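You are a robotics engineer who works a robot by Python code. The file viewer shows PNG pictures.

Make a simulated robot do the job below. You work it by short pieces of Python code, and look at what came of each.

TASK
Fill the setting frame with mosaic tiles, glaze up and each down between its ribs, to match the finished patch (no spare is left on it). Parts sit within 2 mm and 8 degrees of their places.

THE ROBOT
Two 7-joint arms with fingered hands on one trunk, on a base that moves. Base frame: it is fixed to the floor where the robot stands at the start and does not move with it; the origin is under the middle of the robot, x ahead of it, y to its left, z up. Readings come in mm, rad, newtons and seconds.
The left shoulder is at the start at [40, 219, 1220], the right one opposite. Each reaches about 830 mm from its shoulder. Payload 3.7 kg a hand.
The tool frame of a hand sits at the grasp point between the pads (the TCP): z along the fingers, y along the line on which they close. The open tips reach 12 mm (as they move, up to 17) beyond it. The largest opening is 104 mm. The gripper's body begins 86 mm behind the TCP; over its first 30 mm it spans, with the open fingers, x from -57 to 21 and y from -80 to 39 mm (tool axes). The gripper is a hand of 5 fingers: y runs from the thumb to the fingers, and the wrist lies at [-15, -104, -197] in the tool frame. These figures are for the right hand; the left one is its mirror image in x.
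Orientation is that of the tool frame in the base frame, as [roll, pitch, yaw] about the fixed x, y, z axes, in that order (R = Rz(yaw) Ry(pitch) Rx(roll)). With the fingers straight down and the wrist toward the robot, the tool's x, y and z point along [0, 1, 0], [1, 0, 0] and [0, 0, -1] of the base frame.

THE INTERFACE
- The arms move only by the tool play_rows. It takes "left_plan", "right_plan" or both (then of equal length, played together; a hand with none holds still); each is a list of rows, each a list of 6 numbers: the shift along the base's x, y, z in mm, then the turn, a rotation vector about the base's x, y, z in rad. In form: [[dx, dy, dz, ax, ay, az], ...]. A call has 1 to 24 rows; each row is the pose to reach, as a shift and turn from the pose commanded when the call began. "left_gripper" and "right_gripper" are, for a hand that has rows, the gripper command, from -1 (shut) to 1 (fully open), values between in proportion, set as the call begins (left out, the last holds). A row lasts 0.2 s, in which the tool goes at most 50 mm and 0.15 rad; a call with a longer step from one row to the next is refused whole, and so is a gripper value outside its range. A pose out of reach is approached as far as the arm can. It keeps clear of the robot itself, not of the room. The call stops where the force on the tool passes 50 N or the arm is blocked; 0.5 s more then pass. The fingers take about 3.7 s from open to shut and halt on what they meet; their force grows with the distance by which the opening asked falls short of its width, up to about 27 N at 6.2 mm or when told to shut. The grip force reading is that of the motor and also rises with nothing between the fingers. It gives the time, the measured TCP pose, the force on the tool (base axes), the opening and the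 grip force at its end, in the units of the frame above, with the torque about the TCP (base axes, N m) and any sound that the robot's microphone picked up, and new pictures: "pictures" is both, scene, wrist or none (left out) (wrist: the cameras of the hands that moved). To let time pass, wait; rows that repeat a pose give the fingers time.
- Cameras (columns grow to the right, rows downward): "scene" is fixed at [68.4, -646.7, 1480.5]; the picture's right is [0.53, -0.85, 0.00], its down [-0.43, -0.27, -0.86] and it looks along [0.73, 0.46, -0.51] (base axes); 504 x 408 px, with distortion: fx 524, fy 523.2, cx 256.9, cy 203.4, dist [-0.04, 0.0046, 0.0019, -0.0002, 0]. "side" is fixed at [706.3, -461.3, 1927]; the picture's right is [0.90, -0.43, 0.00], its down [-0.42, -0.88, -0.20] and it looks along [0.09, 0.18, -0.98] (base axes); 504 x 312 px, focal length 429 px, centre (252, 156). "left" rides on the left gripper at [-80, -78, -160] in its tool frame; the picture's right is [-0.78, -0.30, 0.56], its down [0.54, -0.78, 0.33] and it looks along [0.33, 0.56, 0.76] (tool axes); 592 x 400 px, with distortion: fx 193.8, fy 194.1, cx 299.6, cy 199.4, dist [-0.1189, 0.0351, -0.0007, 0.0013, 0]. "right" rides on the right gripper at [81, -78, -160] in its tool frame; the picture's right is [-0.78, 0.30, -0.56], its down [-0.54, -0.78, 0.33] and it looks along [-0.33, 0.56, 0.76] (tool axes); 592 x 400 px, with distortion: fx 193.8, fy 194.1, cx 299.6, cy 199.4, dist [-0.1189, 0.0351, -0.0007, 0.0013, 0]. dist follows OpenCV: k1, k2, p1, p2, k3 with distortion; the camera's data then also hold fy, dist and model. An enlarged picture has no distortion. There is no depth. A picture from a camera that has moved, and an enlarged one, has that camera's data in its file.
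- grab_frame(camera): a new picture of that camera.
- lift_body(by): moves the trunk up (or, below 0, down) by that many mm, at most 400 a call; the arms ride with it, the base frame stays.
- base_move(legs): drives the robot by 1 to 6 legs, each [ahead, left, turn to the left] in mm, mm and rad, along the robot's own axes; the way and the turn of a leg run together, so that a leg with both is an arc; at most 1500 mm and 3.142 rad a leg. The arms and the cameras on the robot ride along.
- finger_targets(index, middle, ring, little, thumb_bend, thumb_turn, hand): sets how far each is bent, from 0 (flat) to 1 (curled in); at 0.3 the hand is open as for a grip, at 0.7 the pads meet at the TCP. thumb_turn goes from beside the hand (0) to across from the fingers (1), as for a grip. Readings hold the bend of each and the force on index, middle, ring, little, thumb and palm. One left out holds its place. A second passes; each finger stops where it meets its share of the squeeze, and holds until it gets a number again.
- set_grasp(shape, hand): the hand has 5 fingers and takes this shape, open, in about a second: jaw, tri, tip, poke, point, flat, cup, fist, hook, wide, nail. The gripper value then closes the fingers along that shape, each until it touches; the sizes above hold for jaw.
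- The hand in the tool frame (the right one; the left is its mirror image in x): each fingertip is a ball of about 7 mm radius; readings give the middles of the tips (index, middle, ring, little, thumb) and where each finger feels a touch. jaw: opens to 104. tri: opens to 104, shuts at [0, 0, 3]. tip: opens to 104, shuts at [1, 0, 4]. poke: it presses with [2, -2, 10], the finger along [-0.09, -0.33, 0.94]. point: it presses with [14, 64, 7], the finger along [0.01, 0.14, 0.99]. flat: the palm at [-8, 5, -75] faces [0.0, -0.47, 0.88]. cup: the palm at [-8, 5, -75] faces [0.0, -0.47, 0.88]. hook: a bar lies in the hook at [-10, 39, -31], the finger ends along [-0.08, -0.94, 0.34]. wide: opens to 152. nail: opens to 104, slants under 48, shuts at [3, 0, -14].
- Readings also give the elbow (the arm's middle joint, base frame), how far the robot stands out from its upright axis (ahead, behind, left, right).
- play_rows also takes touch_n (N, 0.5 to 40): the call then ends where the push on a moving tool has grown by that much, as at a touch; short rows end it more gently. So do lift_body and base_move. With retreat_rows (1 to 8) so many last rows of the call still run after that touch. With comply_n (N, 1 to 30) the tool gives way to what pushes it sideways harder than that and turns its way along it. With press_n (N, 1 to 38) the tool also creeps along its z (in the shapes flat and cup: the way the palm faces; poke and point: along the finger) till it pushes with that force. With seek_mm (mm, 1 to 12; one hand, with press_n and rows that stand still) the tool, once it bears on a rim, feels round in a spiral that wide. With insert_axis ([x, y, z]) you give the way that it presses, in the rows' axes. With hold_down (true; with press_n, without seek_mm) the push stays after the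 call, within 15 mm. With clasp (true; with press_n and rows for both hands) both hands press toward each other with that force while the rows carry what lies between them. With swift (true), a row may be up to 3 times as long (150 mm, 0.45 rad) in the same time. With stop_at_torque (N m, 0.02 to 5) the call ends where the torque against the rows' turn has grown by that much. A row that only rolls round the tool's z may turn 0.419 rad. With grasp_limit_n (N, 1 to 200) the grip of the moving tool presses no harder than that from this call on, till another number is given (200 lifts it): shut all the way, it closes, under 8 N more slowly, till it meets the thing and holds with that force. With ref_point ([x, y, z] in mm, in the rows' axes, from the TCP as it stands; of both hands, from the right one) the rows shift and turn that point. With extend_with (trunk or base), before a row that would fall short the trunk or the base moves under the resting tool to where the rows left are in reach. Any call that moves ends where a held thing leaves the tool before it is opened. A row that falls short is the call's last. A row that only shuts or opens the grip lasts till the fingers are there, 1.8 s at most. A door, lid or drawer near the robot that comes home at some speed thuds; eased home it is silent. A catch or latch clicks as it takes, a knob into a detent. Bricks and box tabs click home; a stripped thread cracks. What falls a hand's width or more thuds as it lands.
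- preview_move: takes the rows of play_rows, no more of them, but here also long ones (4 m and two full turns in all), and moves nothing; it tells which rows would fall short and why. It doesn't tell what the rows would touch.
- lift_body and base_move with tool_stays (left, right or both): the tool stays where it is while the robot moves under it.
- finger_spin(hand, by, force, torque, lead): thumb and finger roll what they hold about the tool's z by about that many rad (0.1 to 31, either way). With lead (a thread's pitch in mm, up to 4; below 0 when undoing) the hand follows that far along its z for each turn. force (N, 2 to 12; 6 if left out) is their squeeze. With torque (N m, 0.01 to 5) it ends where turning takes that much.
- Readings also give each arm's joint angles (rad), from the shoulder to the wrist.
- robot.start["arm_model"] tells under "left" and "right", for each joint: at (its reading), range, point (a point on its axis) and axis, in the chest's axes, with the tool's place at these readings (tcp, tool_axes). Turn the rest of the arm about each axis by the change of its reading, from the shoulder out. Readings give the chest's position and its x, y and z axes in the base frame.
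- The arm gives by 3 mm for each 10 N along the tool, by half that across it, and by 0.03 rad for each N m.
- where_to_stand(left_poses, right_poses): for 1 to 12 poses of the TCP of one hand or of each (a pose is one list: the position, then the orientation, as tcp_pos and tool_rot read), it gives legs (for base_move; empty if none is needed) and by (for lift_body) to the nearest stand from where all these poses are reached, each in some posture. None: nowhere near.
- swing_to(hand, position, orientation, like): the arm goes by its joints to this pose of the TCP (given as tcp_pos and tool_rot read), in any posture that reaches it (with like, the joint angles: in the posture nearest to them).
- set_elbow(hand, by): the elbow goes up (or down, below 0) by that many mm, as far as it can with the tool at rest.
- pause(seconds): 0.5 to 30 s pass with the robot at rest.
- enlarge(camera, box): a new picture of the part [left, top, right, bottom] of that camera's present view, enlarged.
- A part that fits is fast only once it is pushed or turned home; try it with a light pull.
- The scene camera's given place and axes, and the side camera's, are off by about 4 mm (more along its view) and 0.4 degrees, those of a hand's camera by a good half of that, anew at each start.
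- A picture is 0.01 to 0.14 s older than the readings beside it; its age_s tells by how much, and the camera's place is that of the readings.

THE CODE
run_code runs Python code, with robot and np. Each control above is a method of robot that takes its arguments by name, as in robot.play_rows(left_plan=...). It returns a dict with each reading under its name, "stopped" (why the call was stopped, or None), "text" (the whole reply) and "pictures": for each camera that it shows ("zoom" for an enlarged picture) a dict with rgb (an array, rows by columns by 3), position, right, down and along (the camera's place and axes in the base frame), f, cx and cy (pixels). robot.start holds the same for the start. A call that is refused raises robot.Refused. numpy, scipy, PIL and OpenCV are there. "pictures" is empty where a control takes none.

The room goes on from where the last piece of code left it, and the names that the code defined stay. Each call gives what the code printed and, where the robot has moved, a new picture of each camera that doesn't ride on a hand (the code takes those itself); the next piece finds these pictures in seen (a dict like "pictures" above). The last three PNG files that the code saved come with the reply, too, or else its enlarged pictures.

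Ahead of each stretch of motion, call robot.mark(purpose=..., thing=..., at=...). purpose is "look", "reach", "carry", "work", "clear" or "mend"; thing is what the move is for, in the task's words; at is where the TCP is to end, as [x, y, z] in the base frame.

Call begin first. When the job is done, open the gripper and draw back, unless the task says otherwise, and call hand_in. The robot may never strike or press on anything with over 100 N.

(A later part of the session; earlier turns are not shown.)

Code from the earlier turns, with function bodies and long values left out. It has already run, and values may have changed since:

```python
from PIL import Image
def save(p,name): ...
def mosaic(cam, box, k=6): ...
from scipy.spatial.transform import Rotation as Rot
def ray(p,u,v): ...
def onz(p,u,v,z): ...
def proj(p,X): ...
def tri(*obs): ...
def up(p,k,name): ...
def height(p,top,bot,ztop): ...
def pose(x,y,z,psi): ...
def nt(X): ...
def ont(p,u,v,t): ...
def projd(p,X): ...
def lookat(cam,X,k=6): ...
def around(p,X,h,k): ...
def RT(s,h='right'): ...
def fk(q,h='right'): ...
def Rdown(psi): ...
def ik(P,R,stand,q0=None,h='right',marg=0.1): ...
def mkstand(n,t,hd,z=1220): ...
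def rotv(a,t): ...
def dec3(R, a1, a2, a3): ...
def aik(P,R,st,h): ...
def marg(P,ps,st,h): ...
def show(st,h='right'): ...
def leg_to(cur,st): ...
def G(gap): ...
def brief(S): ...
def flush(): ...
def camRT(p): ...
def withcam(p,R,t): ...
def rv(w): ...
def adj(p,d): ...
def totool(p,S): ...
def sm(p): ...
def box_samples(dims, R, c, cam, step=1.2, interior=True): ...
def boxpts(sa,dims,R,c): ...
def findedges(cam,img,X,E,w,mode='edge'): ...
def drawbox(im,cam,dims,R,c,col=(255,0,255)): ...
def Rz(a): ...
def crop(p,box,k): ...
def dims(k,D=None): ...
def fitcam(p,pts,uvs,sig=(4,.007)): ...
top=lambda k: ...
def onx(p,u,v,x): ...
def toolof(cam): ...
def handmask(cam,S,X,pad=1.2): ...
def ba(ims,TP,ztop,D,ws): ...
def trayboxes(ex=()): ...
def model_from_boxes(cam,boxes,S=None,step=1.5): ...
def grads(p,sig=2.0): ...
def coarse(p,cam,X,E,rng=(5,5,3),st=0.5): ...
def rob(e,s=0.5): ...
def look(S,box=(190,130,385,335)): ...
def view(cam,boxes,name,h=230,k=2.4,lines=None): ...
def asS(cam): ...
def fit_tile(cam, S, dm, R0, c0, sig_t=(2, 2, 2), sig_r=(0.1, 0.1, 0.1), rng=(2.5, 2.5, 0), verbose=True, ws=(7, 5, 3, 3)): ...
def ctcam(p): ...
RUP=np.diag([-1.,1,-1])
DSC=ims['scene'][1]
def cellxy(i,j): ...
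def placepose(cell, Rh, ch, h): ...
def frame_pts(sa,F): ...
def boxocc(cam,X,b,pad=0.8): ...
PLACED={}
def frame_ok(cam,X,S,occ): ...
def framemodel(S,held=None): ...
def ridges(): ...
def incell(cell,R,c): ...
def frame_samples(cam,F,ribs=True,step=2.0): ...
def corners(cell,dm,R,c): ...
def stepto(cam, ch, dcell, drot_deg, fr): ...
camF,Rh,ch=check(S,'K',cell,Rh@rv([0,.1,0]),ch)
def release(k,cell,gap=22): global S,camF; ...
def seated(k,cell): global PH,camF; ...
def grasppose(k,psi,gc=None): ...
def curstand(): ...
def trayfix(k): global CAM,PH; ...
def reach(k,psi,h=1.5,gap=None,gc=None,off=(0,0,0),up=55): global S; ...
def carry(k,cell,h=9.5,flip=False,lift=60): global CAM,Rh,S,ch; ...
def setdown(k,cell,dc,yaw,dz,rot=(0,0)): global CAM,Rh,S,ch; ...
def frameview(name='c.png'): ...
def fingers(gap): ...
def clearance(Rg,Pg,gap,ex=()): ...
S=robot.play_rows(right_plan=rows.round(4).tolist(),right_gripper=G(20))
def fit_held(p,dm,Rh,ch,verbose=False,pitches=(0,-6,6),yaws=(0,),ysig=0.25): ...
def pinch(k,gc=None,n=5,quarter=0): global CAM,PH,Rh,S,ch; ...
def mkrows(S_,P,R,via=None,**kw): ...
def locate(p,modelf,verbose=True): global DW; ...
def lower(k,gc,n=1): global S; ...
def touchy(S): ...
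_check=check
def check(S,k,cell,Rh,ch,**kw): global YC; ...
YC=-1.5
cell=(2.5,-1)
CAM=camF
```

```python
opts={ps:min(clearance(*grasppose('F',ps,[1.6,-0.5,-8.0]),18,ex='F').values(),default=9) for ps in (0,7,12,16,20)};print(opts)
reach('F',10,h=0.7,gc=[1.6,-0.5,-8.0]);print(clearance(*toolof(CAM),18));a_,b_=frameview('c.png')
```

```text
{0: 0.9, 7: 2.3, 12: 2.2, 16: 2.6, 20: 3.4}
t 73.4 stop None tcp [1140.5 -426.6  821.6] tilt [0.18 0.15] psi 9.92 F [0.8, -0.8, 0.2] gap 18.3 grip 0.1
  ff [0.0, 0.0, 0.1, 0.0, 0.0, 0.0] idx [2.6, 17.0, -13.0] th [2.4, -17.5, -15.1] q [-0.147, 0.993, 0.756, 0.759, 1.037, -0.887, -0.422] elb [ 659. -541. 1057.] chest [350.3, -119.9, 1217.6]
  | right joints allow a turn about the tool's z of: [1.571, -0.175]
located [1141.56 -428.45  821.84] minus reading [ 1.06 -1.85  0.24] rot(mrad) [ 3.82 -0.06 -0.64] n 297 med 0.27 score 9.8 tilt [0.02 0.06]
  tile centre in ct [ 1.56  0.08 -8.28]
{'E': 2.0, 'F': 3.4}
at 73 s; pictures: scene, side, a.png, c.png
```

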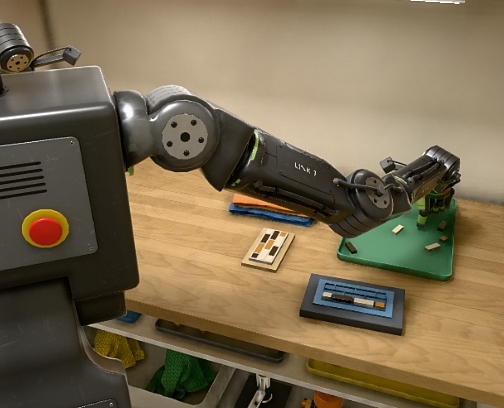

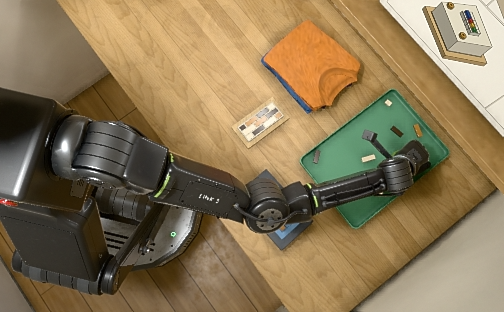

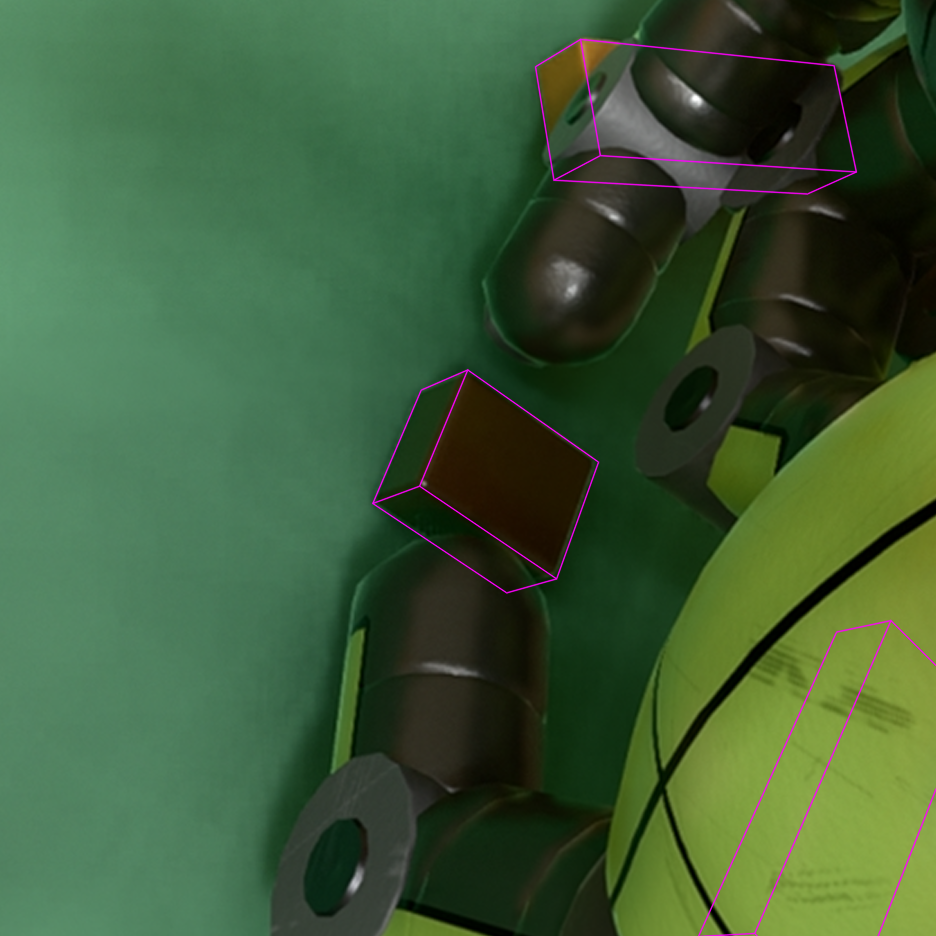

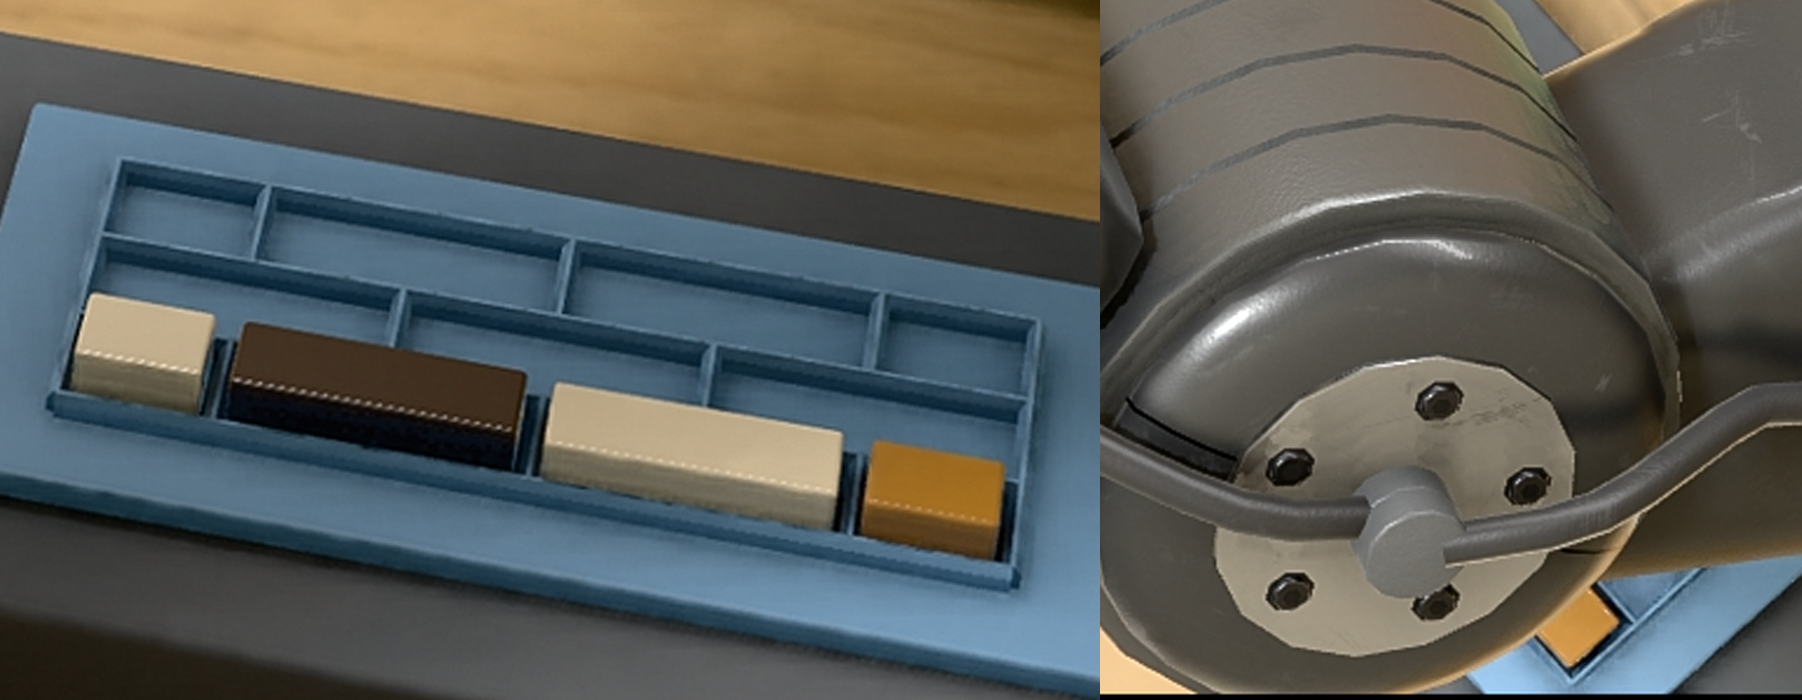

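```python
GC=np.array([1.0,-1.0,-7.9]);YC=-1.7
def holding(lo=5,hi=9): return lo<S['right_finger_gap']<hi and min(S['right_finger forces'][0],S['right_finger forces'][4])>2.5
pinch('F')
if holding():
    ch=np.array([1.0,-1.7,-7.8]);Rh=RUP@Rz(np.radians(1));cell=(-2.5,1);carry('F',cell)
```

```text
t 74.9 stop None tcp [1143.  -425.5  823.8] tilt [0.23 0.21] psi 9.92 F [-0.1, 0.2, 0.5] gap 5.7 grip 5.4
  ff [4.6, 0.0, 0.0, 0.0, 4.6, 0.1] idx [3.8, 8.3, -12.4] th [2.5, -13.8, -14.7] q [-0.14, 0.997, 0.752, 0.756, 1.035, -0.888, -0.422] elb [ 662. -536. 1058.] chest [350.2, -119.9, 1217.6]
  | right_touch: [[-0.9, 4.1, -7.1], -, -, -, [-1.1, -8.4, -6.9]]
  | right joints allow a turn about the tool's z of: [1.571, -0.175]
  held: centre [ 0.09 -1.7  -5.49] rot [ 1.83 -4.51  4.62] score 0.88 [0.87, 0.87, 0.86, 0.85]
t 79.5 stop None tcp [ 793.3 -353.8  850.1] tilt [0.53 0.37] psi 14.45 F [0.9, -0.3, 0.3] gap 5.6 grip 5.2
  ff [4.5, 0.1, 0.1, 0.1, 4.3, 0.0] idx [3.8, 8.3, -12.4] th [2.5, -13.8, -14.7] q [-0.874, -0.028, 1.136, 2.309, 0.867, -1.1, -0.143] elb [ 315. -487. 1010.] chest [347.8, -119.2, 1218.2]
  | right_touch: [[-0.3, 4.6, -7.3], -, -, -, [-1.4, -8.2, -7.0]]
  | right joints allow a turn about the tool's z of: [0.698, -3.84]
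  YC -1.75
  held: centre [ 0.47 -1.76 -6.06] rot [-0.78 -1.62  2.14] score 0.91 [0.91, 0.9, 0.75, 0.42]
located [ 792.77 -355.53  849.88] minus reading [-0.53 -1.73 -0.22] rot(mrad) [ 5.41 -2.29  0.89] n 160 med 0.11 score 9.2 tilt [0.28 0.17]
  in cell [1.13 0.31 8.  ] [-0.49 -1.52  0.57]
[[1.29 0.2  7.85]
 [1.17 0.2  7.75]
 [1.29 0.36 8.26]
 [1.17 0.36 8.16]]
at 80 s; pictures: scene, side, a.png
```

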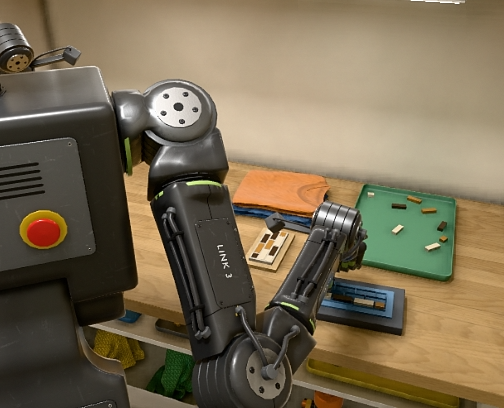

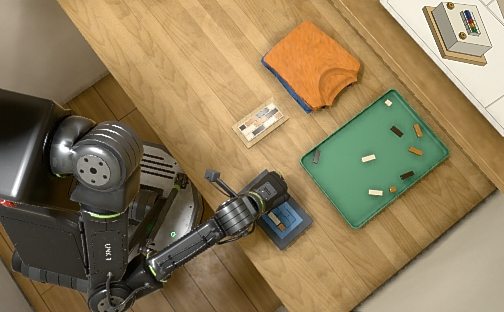

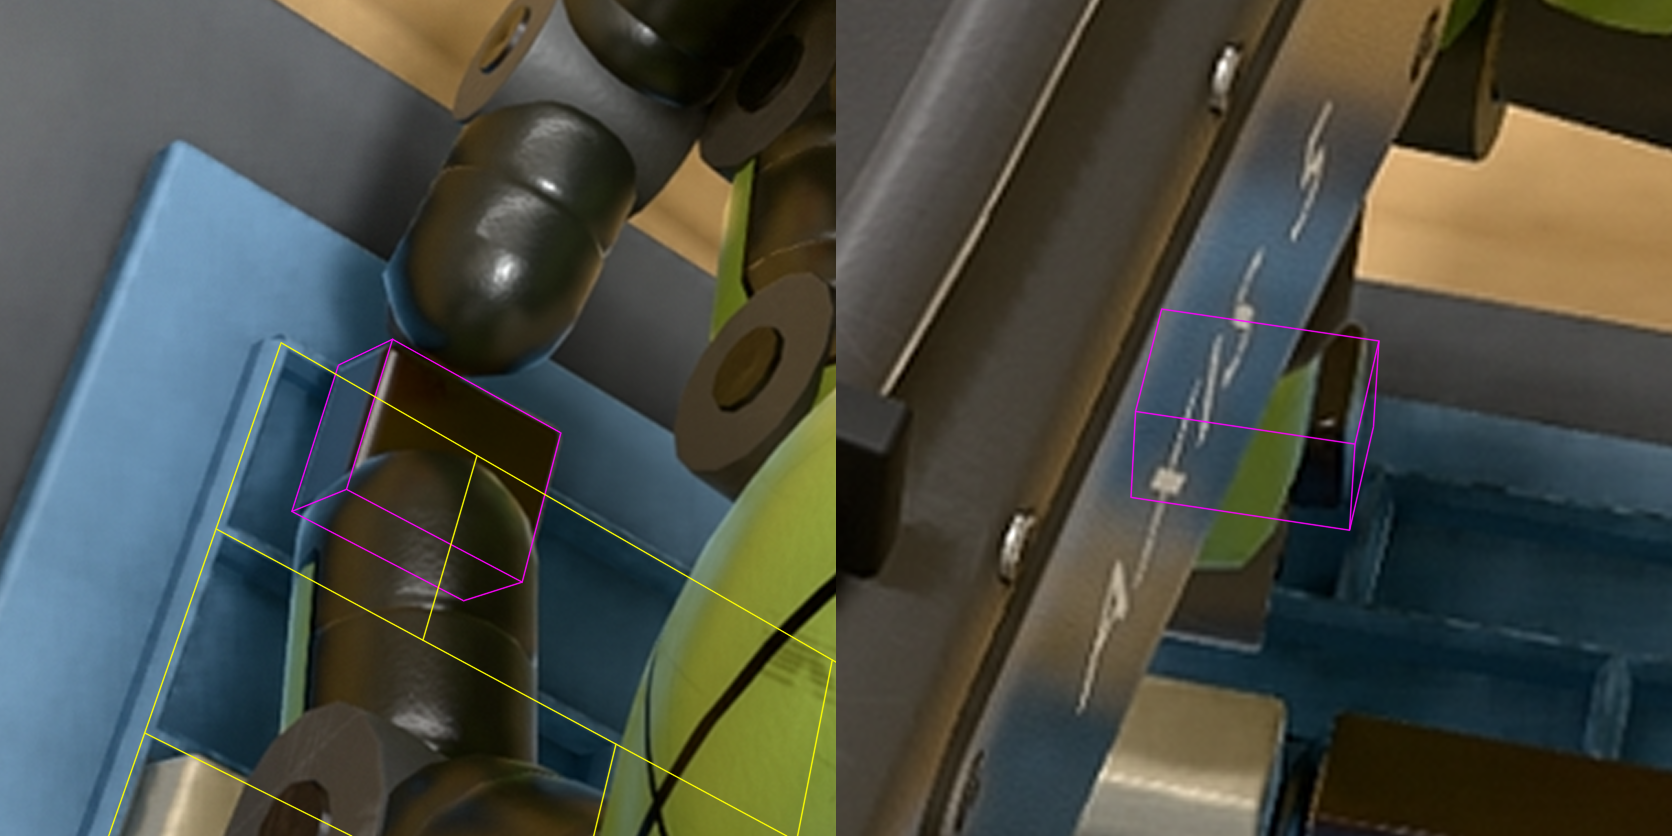

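```python
YC=-2.6
setdown('F',cell,[-0.7,0.0],-0.5,8.2)
```

```text
t 80.9 stop None tcp [ 794.  -353.   842.4] tilt [0.53 0.37] psi 14.45 F [-0.6, -0.7, 0.9] gap 5.6 grip 5.3
  ff [4.5, 0.1, 0.0, 0.0, 4.5, 0.0] idx [3.8, 8.3, -12.4] th [2.5, -13.8, -14.7] q [-0.892, -0.024, 1.1, 2.29, 0.852, -1.058, -0.134] elb [ 313. -489. 1012.] chest [347.7, -119.3, 1218.5]
  | right_touch: [[0.1, 4.3, -7.0], -, -, -, [-1.2, -9.0, -6.7]]
  | right joints allow a turn about the tool's z of: [0.524, -3.84]
  YC -2.475
  held: centre [ 1.07 -2.46 -7.2 ] rot [-0.6   2.54  2.1 ] score 0.74 [0.65, 0.64]
located [ 792.79 -354.61  841.76] minus reading [-1.21 -1.61 -0.64] rot(mrad) [ 4.51 -2.78  0.73] n 146 med 0.12 score 9.3 tilt [0.18 0.17]
  in cell [-0.36 -0.08  1.03] [-0.34  2.67  0.55]
[[-0.47 -0.18  1.43]
 [-0.59 -0.18  1.36]
 [-0.49 -0.03  0.71]
 [-0.61 -0.03  0.64]]
at 81 s; pictures: scene, side, a.png
```

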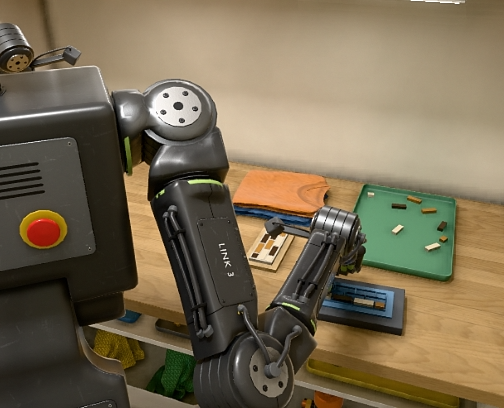

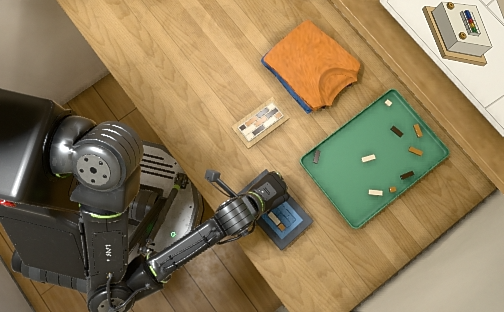

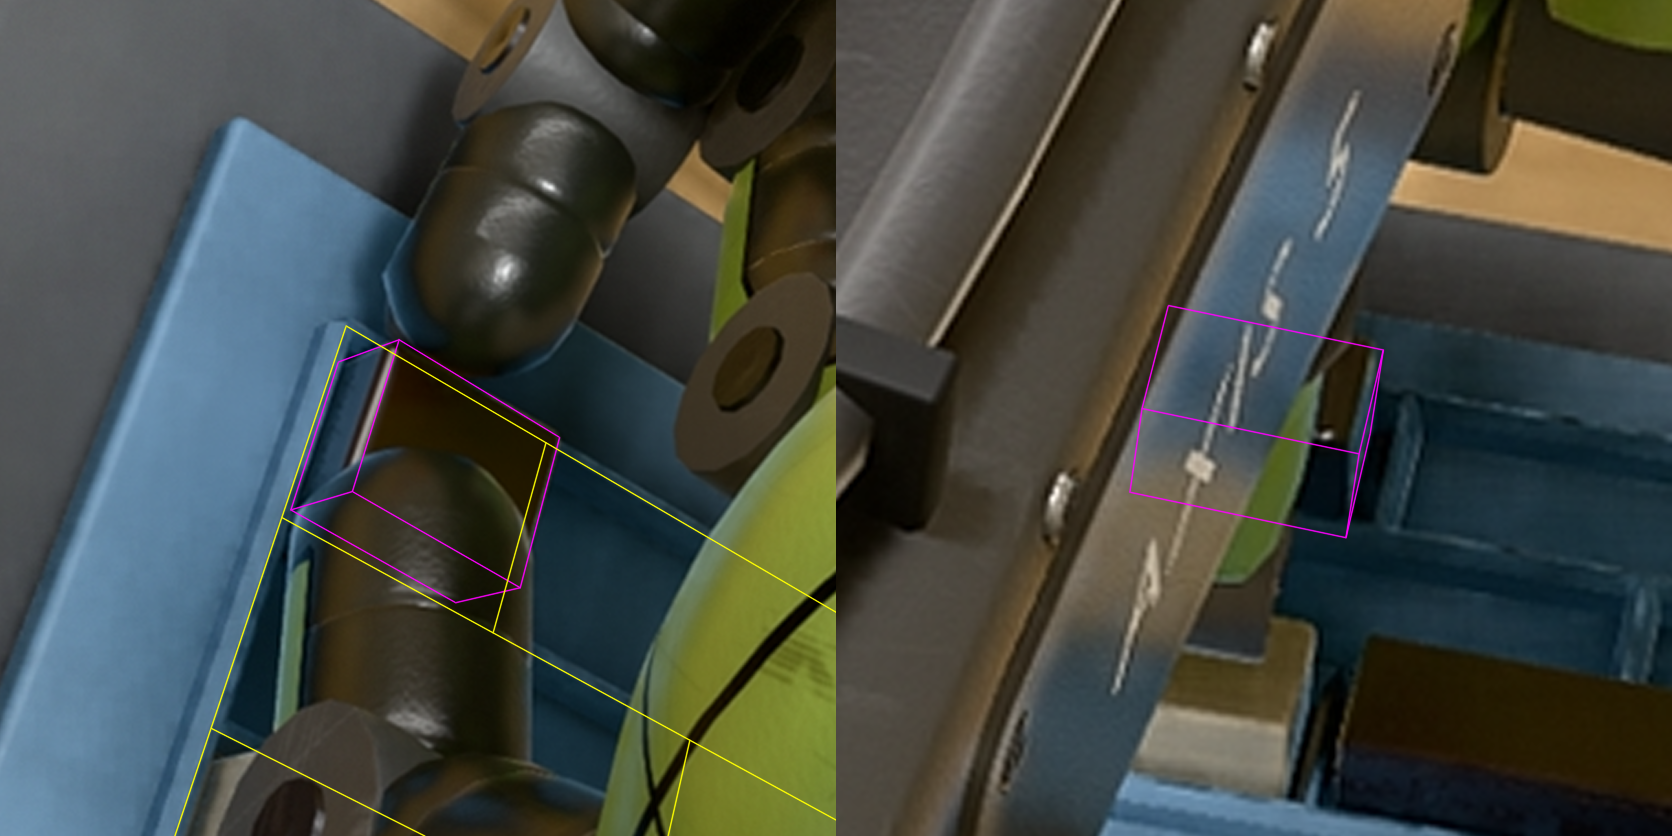

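```python
release('F',cell,gap=20);CAM=camF
for ps in (-3,3,8): print(ps,clearance(*grasppose('G',ps,[1.0,0,-8.0]),40),marg(grasppose('G',ps)[1],ps,curstand(),'right'))
for ps in (-5,2,10,20,30): print('L',ps,clearance(*grasppose('L',ps,[1.0,0,-8.0]),24))
```

```text
t 83.0 stop None tcp [ 793.  -352.1  853.7] tilt [0.53 0.37] psi 14.45 F [0.2, -0.7, -0.2] gap 20.9 grip 0.1
  ff [0.0, 0.0, 0.0, 0.1, 0.0, 0.1] idx [2.7, 17.6, -13.9] th [3.1, -18.2, -14.8] q [-0.906, -0.014, 1.124, 2.32, 0.869, -1.082, -0.112] elb [ 312. -496. 1018.] chest [347.7, -119.2, 1218.5]
  | right joints allow a turn about the tool's z of: [5.236, -3.84]
located [ 792.55 -354.34  853.63] minus reading [-0.45 -2.24 -0.07] rot(mrad) [ 4.62 -3.18  1.3 ] n 178 med 0.12 score 9.0 tilt [0.28 0.14]
  placed [ 0.15 -0.07 -0.02] [ 0.34 -1.15 -0.84]
-3 {'right': 5.5, 'H': 5.7, 'G': 3.4} 0.33074764874608115
3 {'H': 3.2, 'G': 3.1} 0.2397571653608565
8 {'H': 3.2, 'G': 2.9} 0.1290570258476425
L -5 {'left': -1.6, 'near': -2.9, 'L': 1.3}
L 2 {'left': 1.9, 'near': -3.7, 'L': -0.3}
L 10 {'left': 7.7, 'near': -4.0, 'L': -2.0}
L 20 {'left': 4.9, 'near': -3.9, 'L': -3.0}
L 30 {'left': -1.6, 'near': -3.1, 'L': -2.7}
at 83 s; pictures: scene, side, a.png
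```

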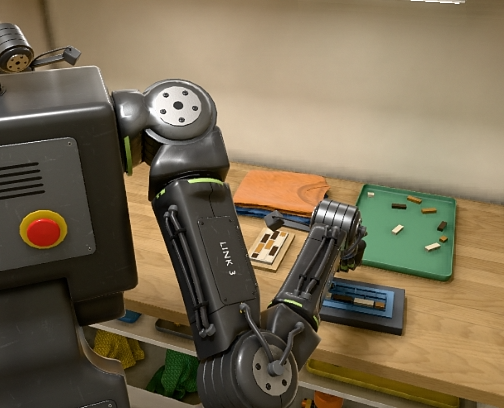

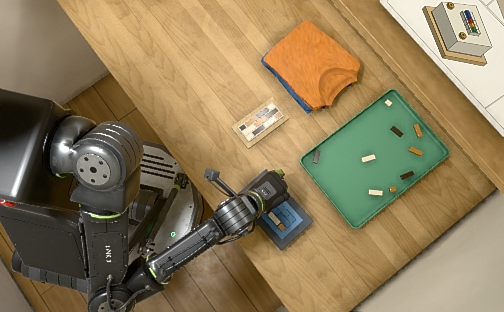

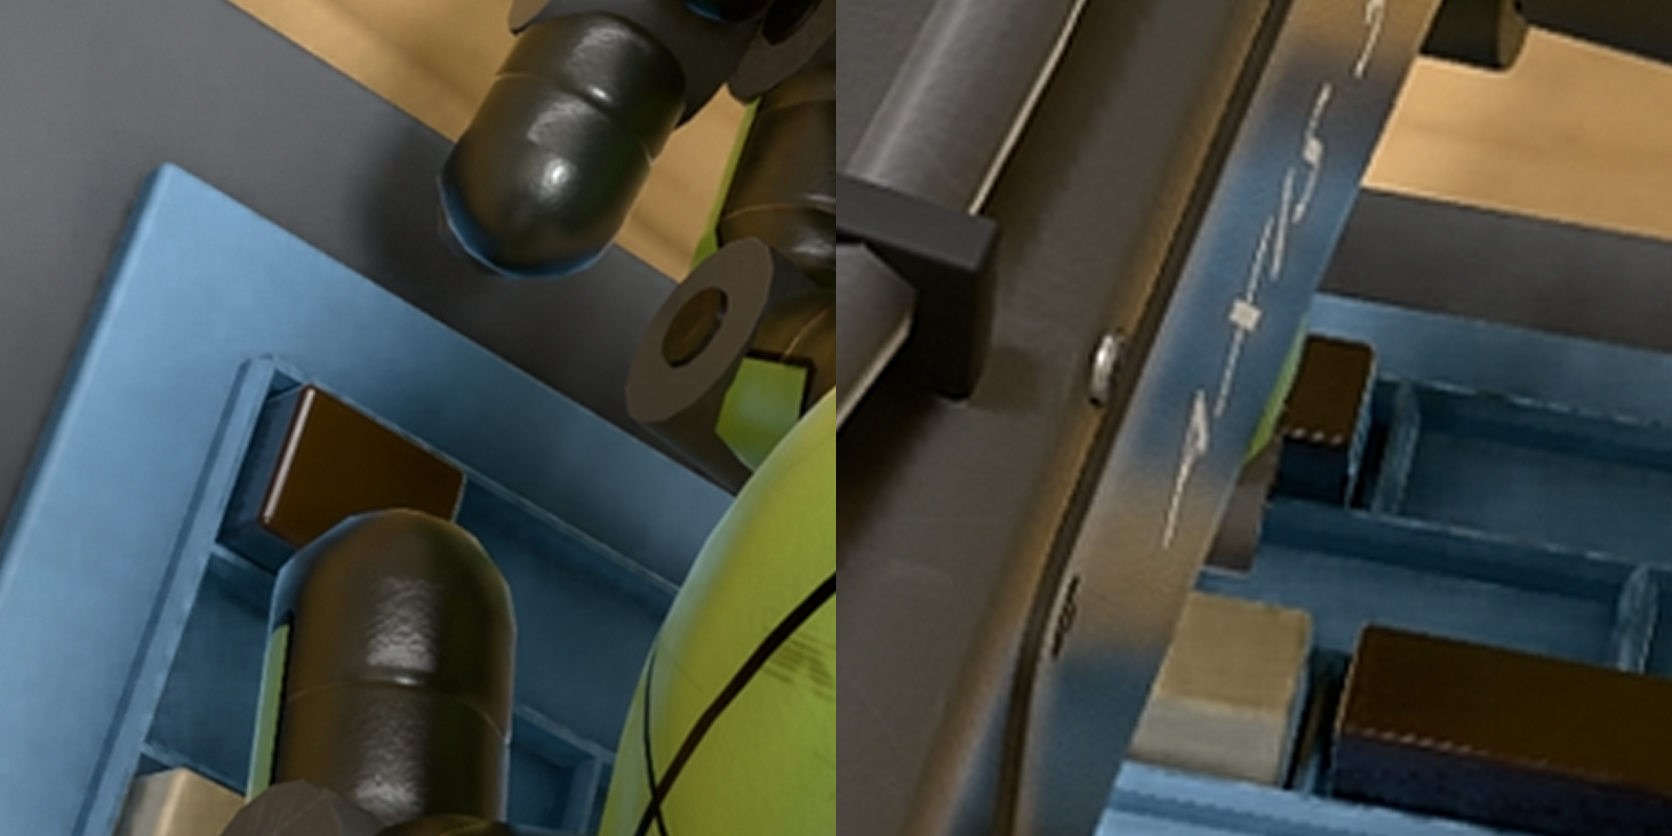

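```python
reach('G',-3,h=6,gap=40,gc=[1.0,0,-8.0],up=60);print(clearance(*toolof(CAM),40));a_,b_=frameview('c.png')
Rc,pc=toolof(CAM);CP=adj(lookat('scene',pc+[0,0,25]),DSC);save(crop(CP,[60,40,440,380],3),'b.png')
```

```text
t 87.3 stop None tcp [1139.2 -473.4  829. ] tilt [0.15 0.05] psi -3.31 F [-0.2, -0.1, 0.4] gap 40.4 grip 0.1
  ff [0.0, 0.1, 0.0, 0.0, 0.0, 0.0] idx [2.7, 26.9, -14.4] th [1.6, -28.1, -15.4] q [-0.208, 1.011, 0.819, 0.738, 0.915, -0.855, -0.188] elb [ 654. -547. 1065.] chest [351.3, -120.3, 1218.8]
  | right joints allow a turn about the tool's z of: [1.222, -0.175]
located [1138.63 -475.74  828.96] minus reading [-0.57 -2.34 -0.04] rot(mrad) [ 4.96 -2.24 -0.93] n 390 med 0.31 score 9.6 tilt [-0.1  -0.14]
  tile centre in ct [ 1.5   0.71 -1.16]
{'G': 7.1}
at 87 s; pictures: scene, side, a.png, c.png, b.png
```

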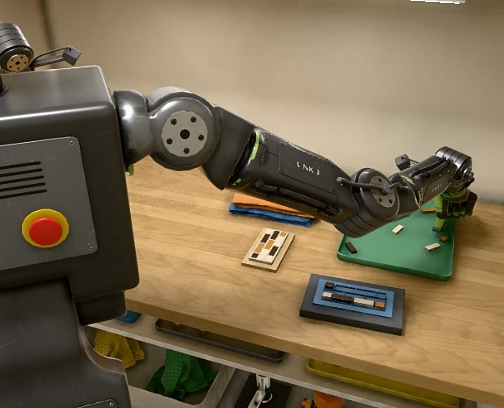

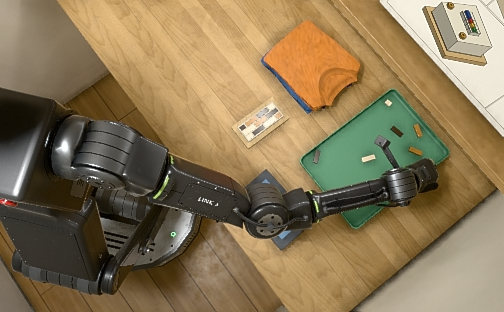

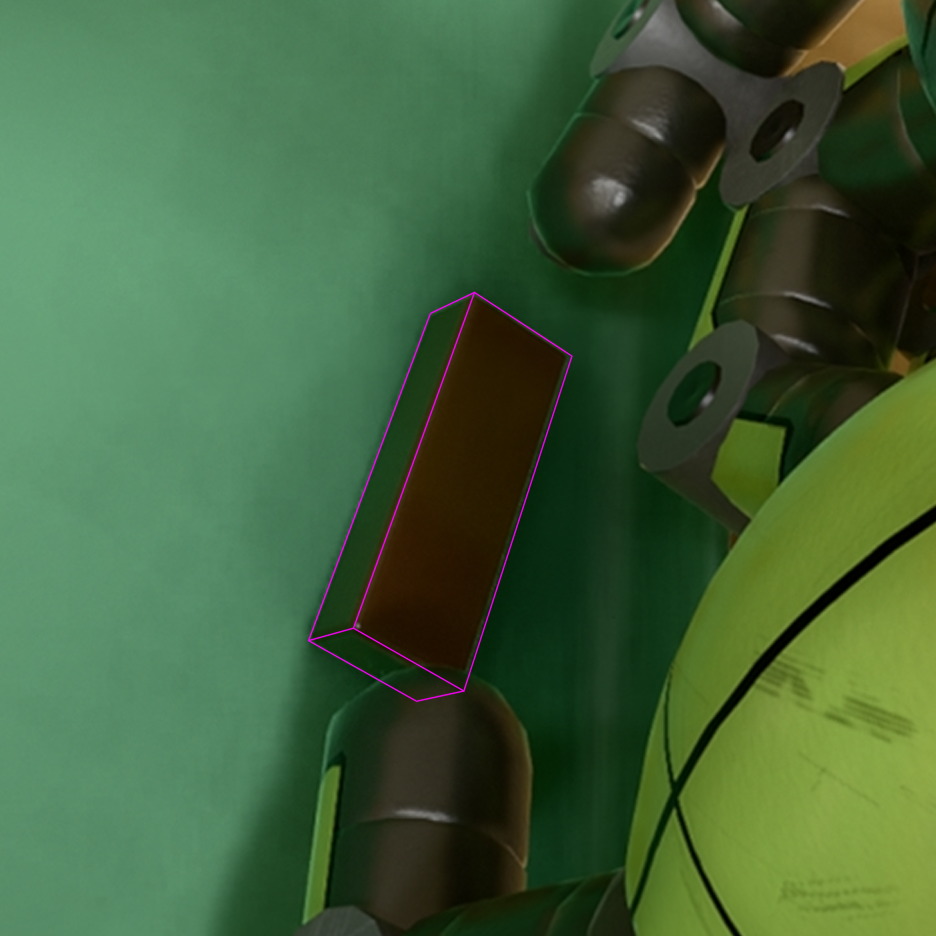

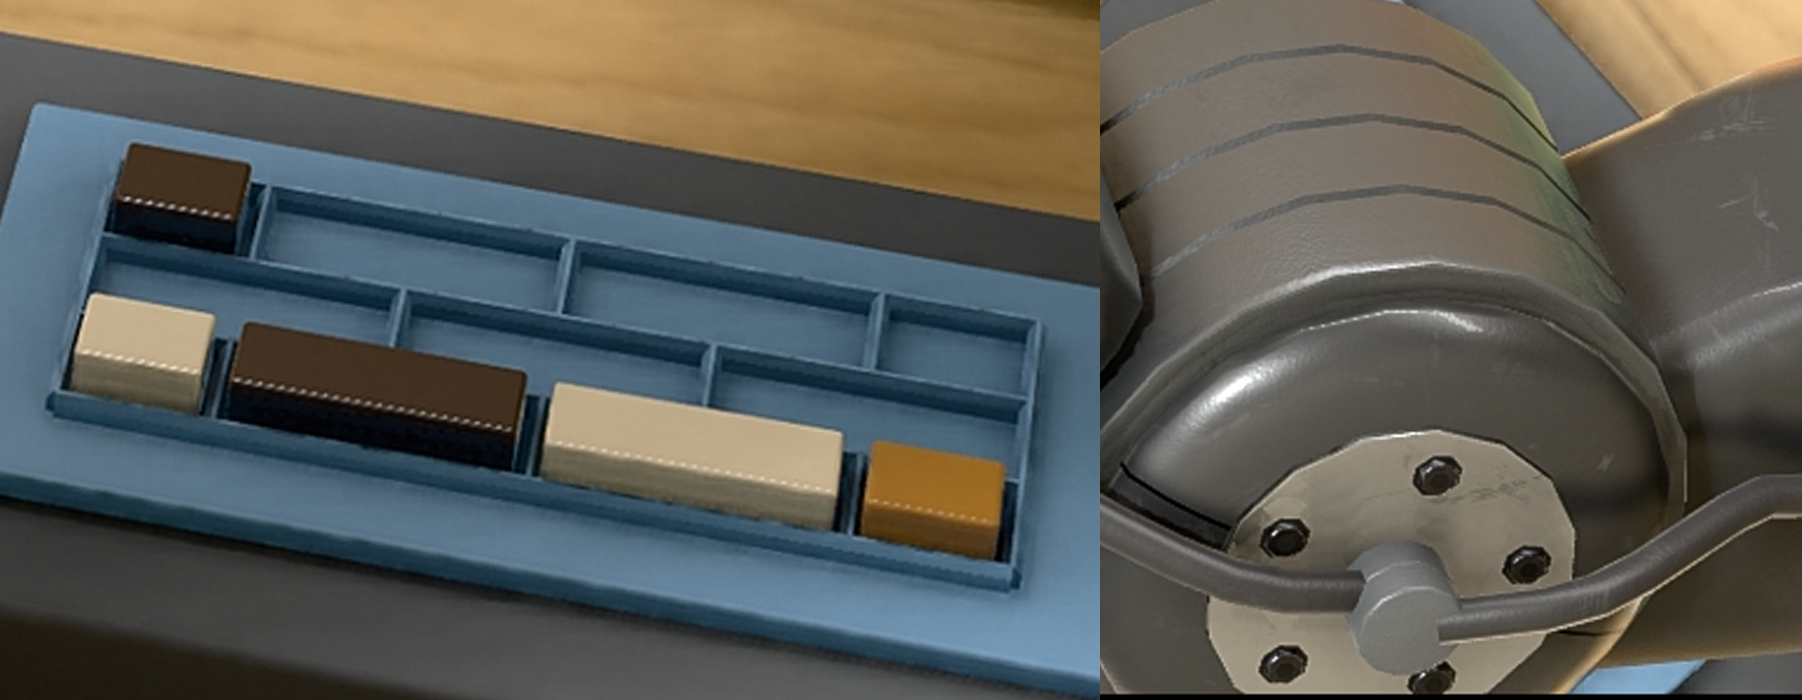

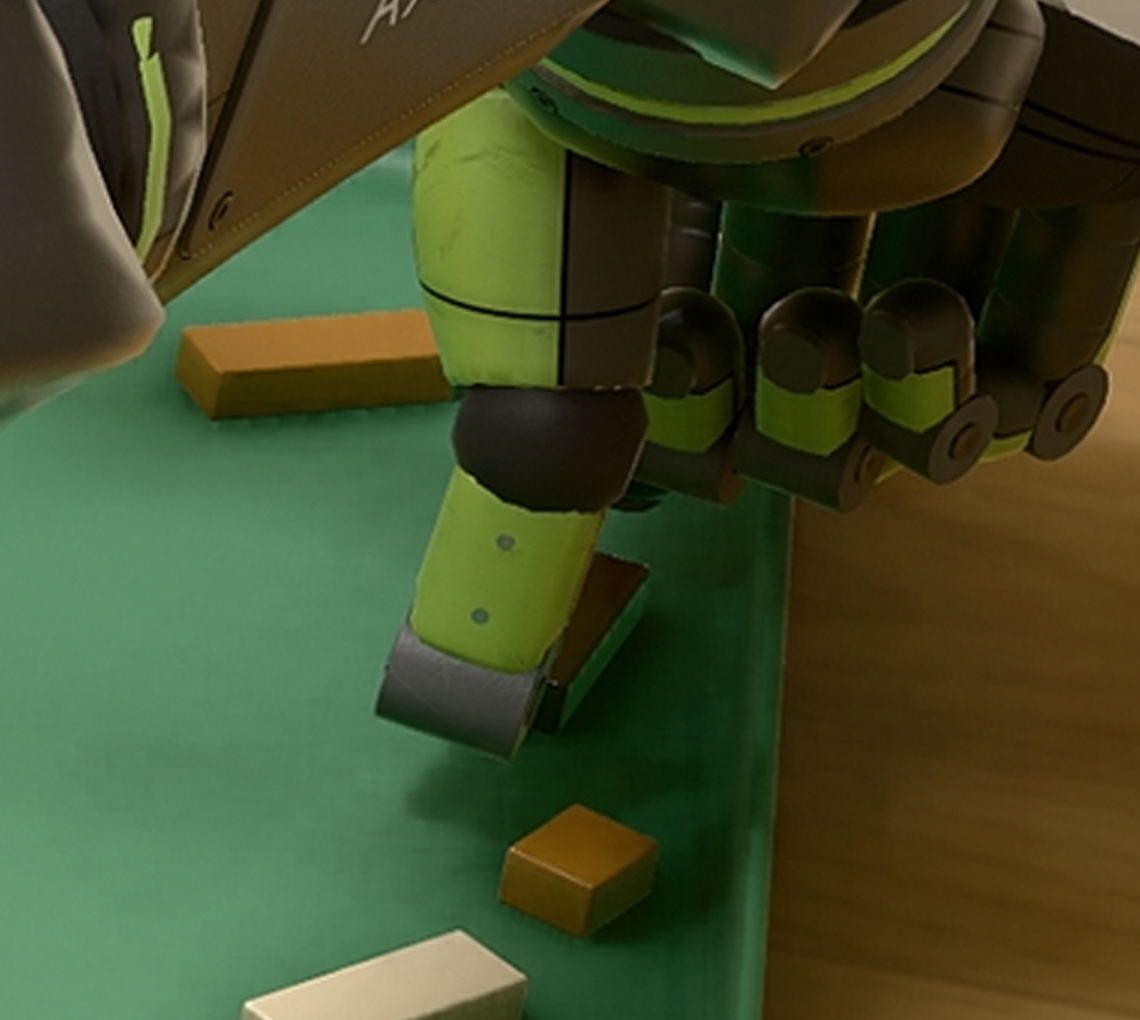

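```python
lower('G',[0.8,-0.3,-8.3],n=2)
YC=-1.0;pinch('G',[0.8,-0.5,-8.3],quarter=-1)
```

```text
t 88.1 stop None tcp [1142.1 -473.6  821.5] tilt [0.15 0.05] psi -3.31 F [0.3, -0.3, -0.6] gap 40.4 grip 0.0
  ff [0.1, 0.0, 0.0, 0.1, 0.0, 0.1] idx [2.7, 26.9, -14.4] th [1.6, -28.1, -15.4] q [-0.176, 1.012, 0.796, 0.702, 0.92, -0.836, -0.211] elb [ 657. -546. 1063.] chest [351.5, -120.2, 1218.8]
  | right joints allow a turn about the tool's z of: [1.222, -0.175]
located [1139.83 -475.29  822.5 ] minus reading [-2.27 -1.69  1.  ] rot(mrad) [ 4.17 -1.2   1.48] n 381 med 0.26 score 9.6 tilt [-0.11 -0.03]
  tile centre in ct [ 0.98 -0.47 -7.62]
t 89.9 stop None tcp [1140.6 -471.6  821.9] tilt [0.15 0.05] psi -3.31 F [-0.5, -0.3, 1.4] gap 29.3 grip 4.9
  ff [5.5, 0.0, 0.1, 0.1, 5.3, 0.0] idx [1.9, 21.5, -13.2] th [1.7, -24.0, -14.5] q [-0.173, 1.011, 0.792, 0.702, 0.918, -0.834, -0.209] elb [ 658. -544. 1067.] chest [351.1, -120.0, 1218.9]
  | right_touch: [[-2.0, 16.8, -9.1], -, -, -, [-1.8, -18.2, -7.5]]
  | right joints allow a turn about the tool's z of: [1.222, -0.175]
  held: centre [ 1.05 -1.01 -9.88] rot [ 4.03 -2.24 -1.62] score 0.95 [0.94, 0.94, 0.94, 0.92]
at 90 s; pictures: scene, side, a.png
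```

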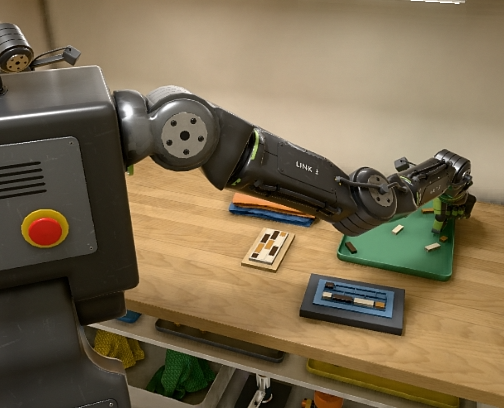

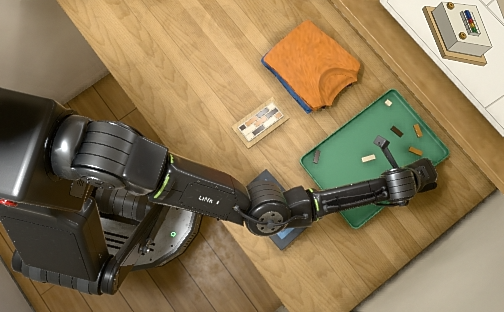

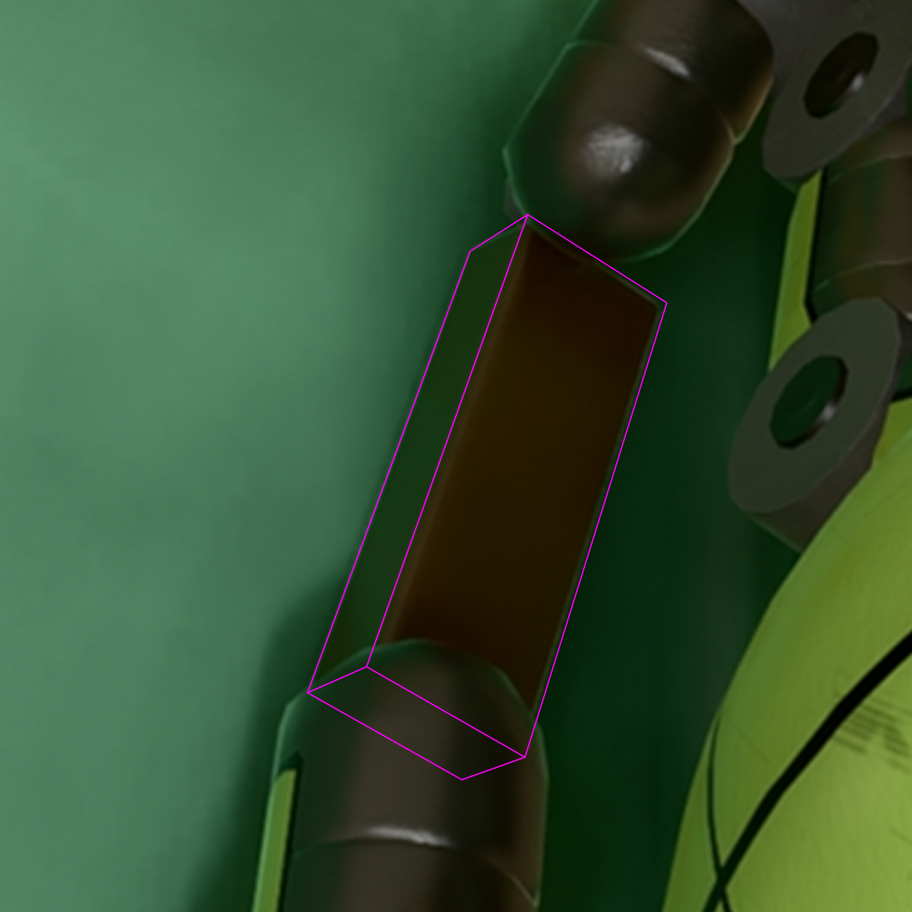

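```python
YC=-0.6;ch=np.array([0.6,-0.6,-8.4]);Rh=RUP@Rz(np.radians(-91))
cell=(1,1);carry('G',cell)
```

```text
t 95.5 stop None tcp [ 808.2 -417.6  848.8] tilt [-0.16  0.34] psi 106.82 F [-0.6, 0.1, 0.4] gap 28.6 grip 5.1
  ff [5.5, 0.0, 0.0, 0.1, 5.6, 0.0] idx [1.4, 20.5, -12.5] th [1.7, -24.0, -14.5] q [-0.855, 0.529, 1.222, 1.581, 1.602, -1.819, -1.805] elb [ 456. -586. 1040.] chest [349.6, -120.2, 1220.0]
  | right_touch: [[-1.6, 17.1, -7.7], -, -, -, [-2.1, -18.2, -7.1]]
  | right joints allow a turn about the tool's z of: [6.283, -1.745]
  YC -0.5749999999999995
  held: centre [ 1.36 -0.5  -9.84] rot [ -0.44 -10.78  -6.36] score 0.6 [0.56, 0.56, 0.56, 0.56]
located [ 809.29 -417.02  848.4 ] minus reading [ 1.09  0.58 -0.4 ] rot(mrad) [-0.24  0.46  0.44] n 294 med 0.13 score 8.8 tilt [-0.22  0.37]
  in cell [-0.67 -0.3  10.31] [ -0.49 -10.37  -5.5 ]
[[-0.2   1.28  7.28]
 [ 0.95  1.23  7.28]
 [-0.92 -1.97 13.47]
 [ 0.24 -2.02 13.47]]
at 95 s; pictures: scene, side, a.png
```

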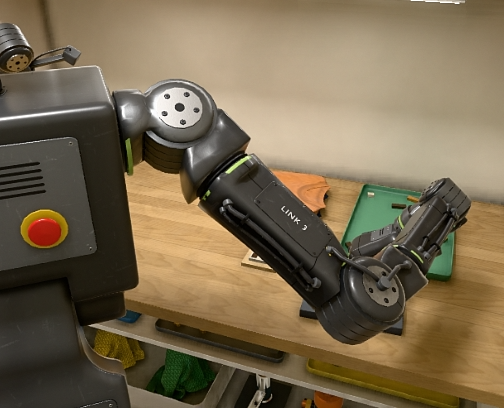

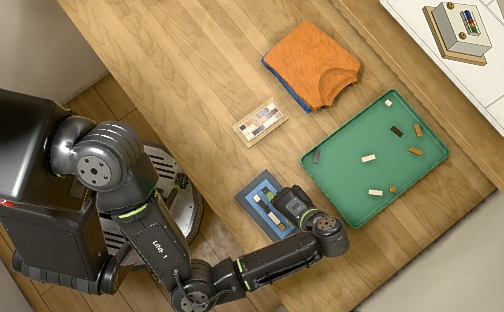

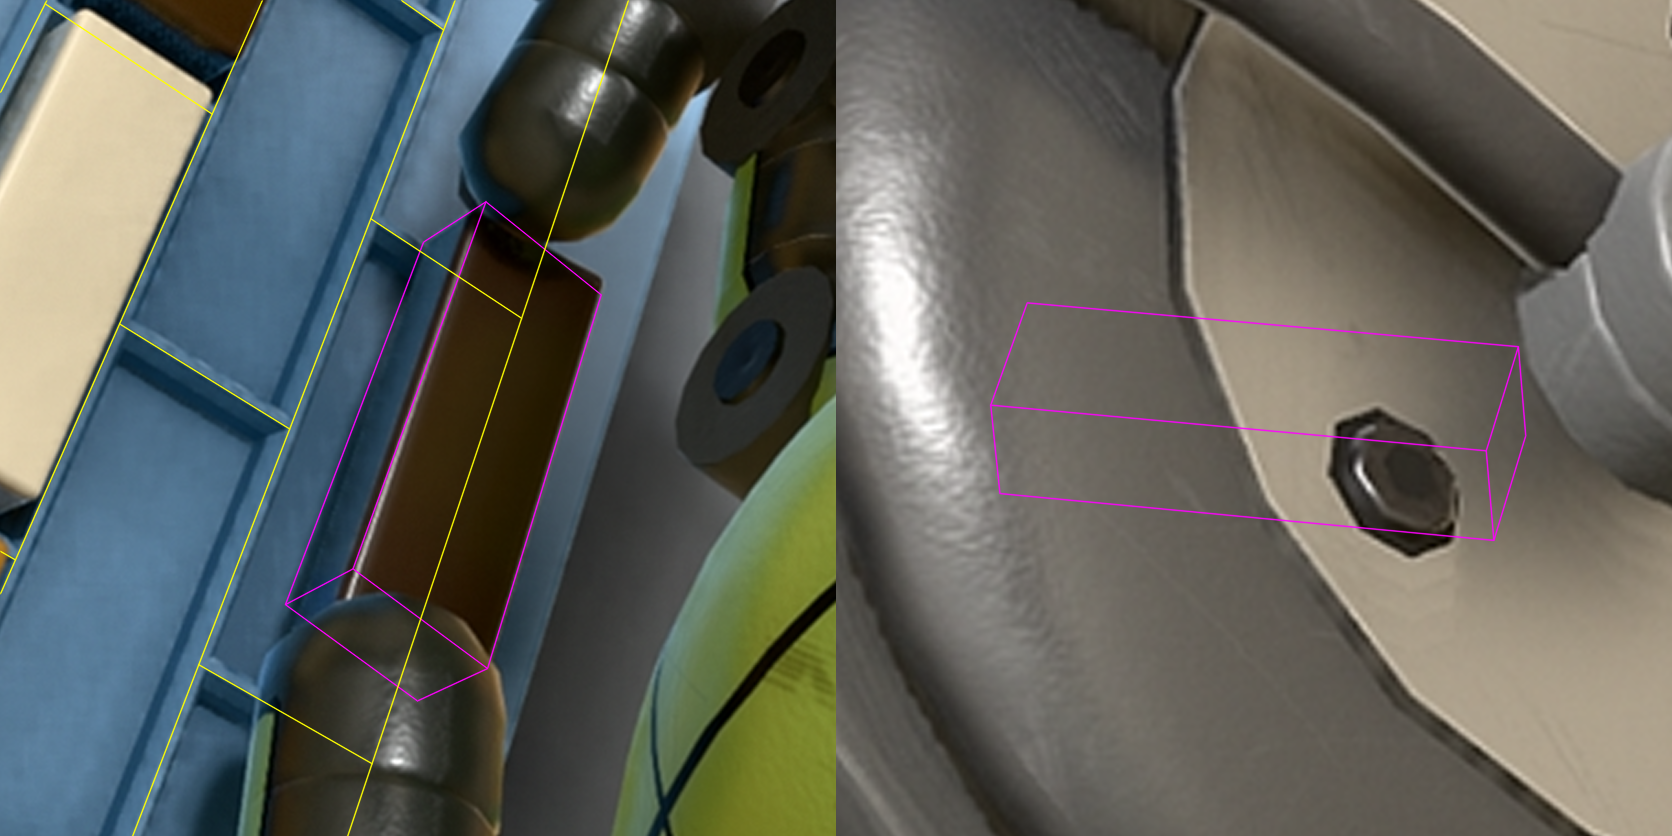

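```python
def gam(im,g=0.6): return (255*(im/255.)**g).astype(np.uint8)
cc_=ctcam(PH);out=[]
for ro in (0,6,12,18,24):
    R0=RUP@Rz(np.radians(-90))@rv([np.radians(ro),0,0])
    R,c=fit_tile(cc_,S,dims('G'),R0,np.array([0.3,-0.6,-7.8]),sig_t=(.3,1.5,.5),sig_r=(.1,.003,.03),rng=(2,2,0));out.append((R,c));print(ro,c,np.degrees(Rot.from_matrix((RUP@Rz(-np.pi/2)).T@R).as_rotvec()))
a=view(cc_,[],None,h=130,k=3.4)['rgb'];b=view(cc_,[(dims('G'),*out[2])],None,h=130,k=3.4)['rgb']
Image.fromarray(gam(np.hstack([a,b]))).save('a.png')
```

```text
tile fit: shift [ 0.19  0.44 -0.45] rot deg [ 3.68 -0.02  0.06] n 139 med 0.15
0 [-0.14 -0.79 -7.35] [ 3.68 -0.02  0.06]
  tile fit: shift [ 0.06  0.53 -0.72] rot deg [-1.52 -0.01  0.18] n 136 med 0.19
6 [-0.3  -0.66 -7.13] [ 4.48 -0.02  0.18]
  tile fit: shift [ 0.06  0.46 -0.77] rot deg [-7.36 -0.01  0.2 ] n 136 med 0.22
12 [-0.31 -0.66 -7.15] [ 4.64 -0.03  0.2 ]
  tile fit: shift [ 0.15  0.29 -0.2 ] rot deg [-7.94 -0.01  0.17] n 135 med 0.07
18 [-0.04 -0.75 -7.7 ] [10.06 -0.04  0.17]
  tile fit: shift [0.   0.71 0.01] rot deg [-0.5  -0.    0.12] n 22 med 0.04
24 [-0.35 -0.6  -8.1 ] [23.5  -0.02  0.11]
at 95 s; pictures: a.png
```

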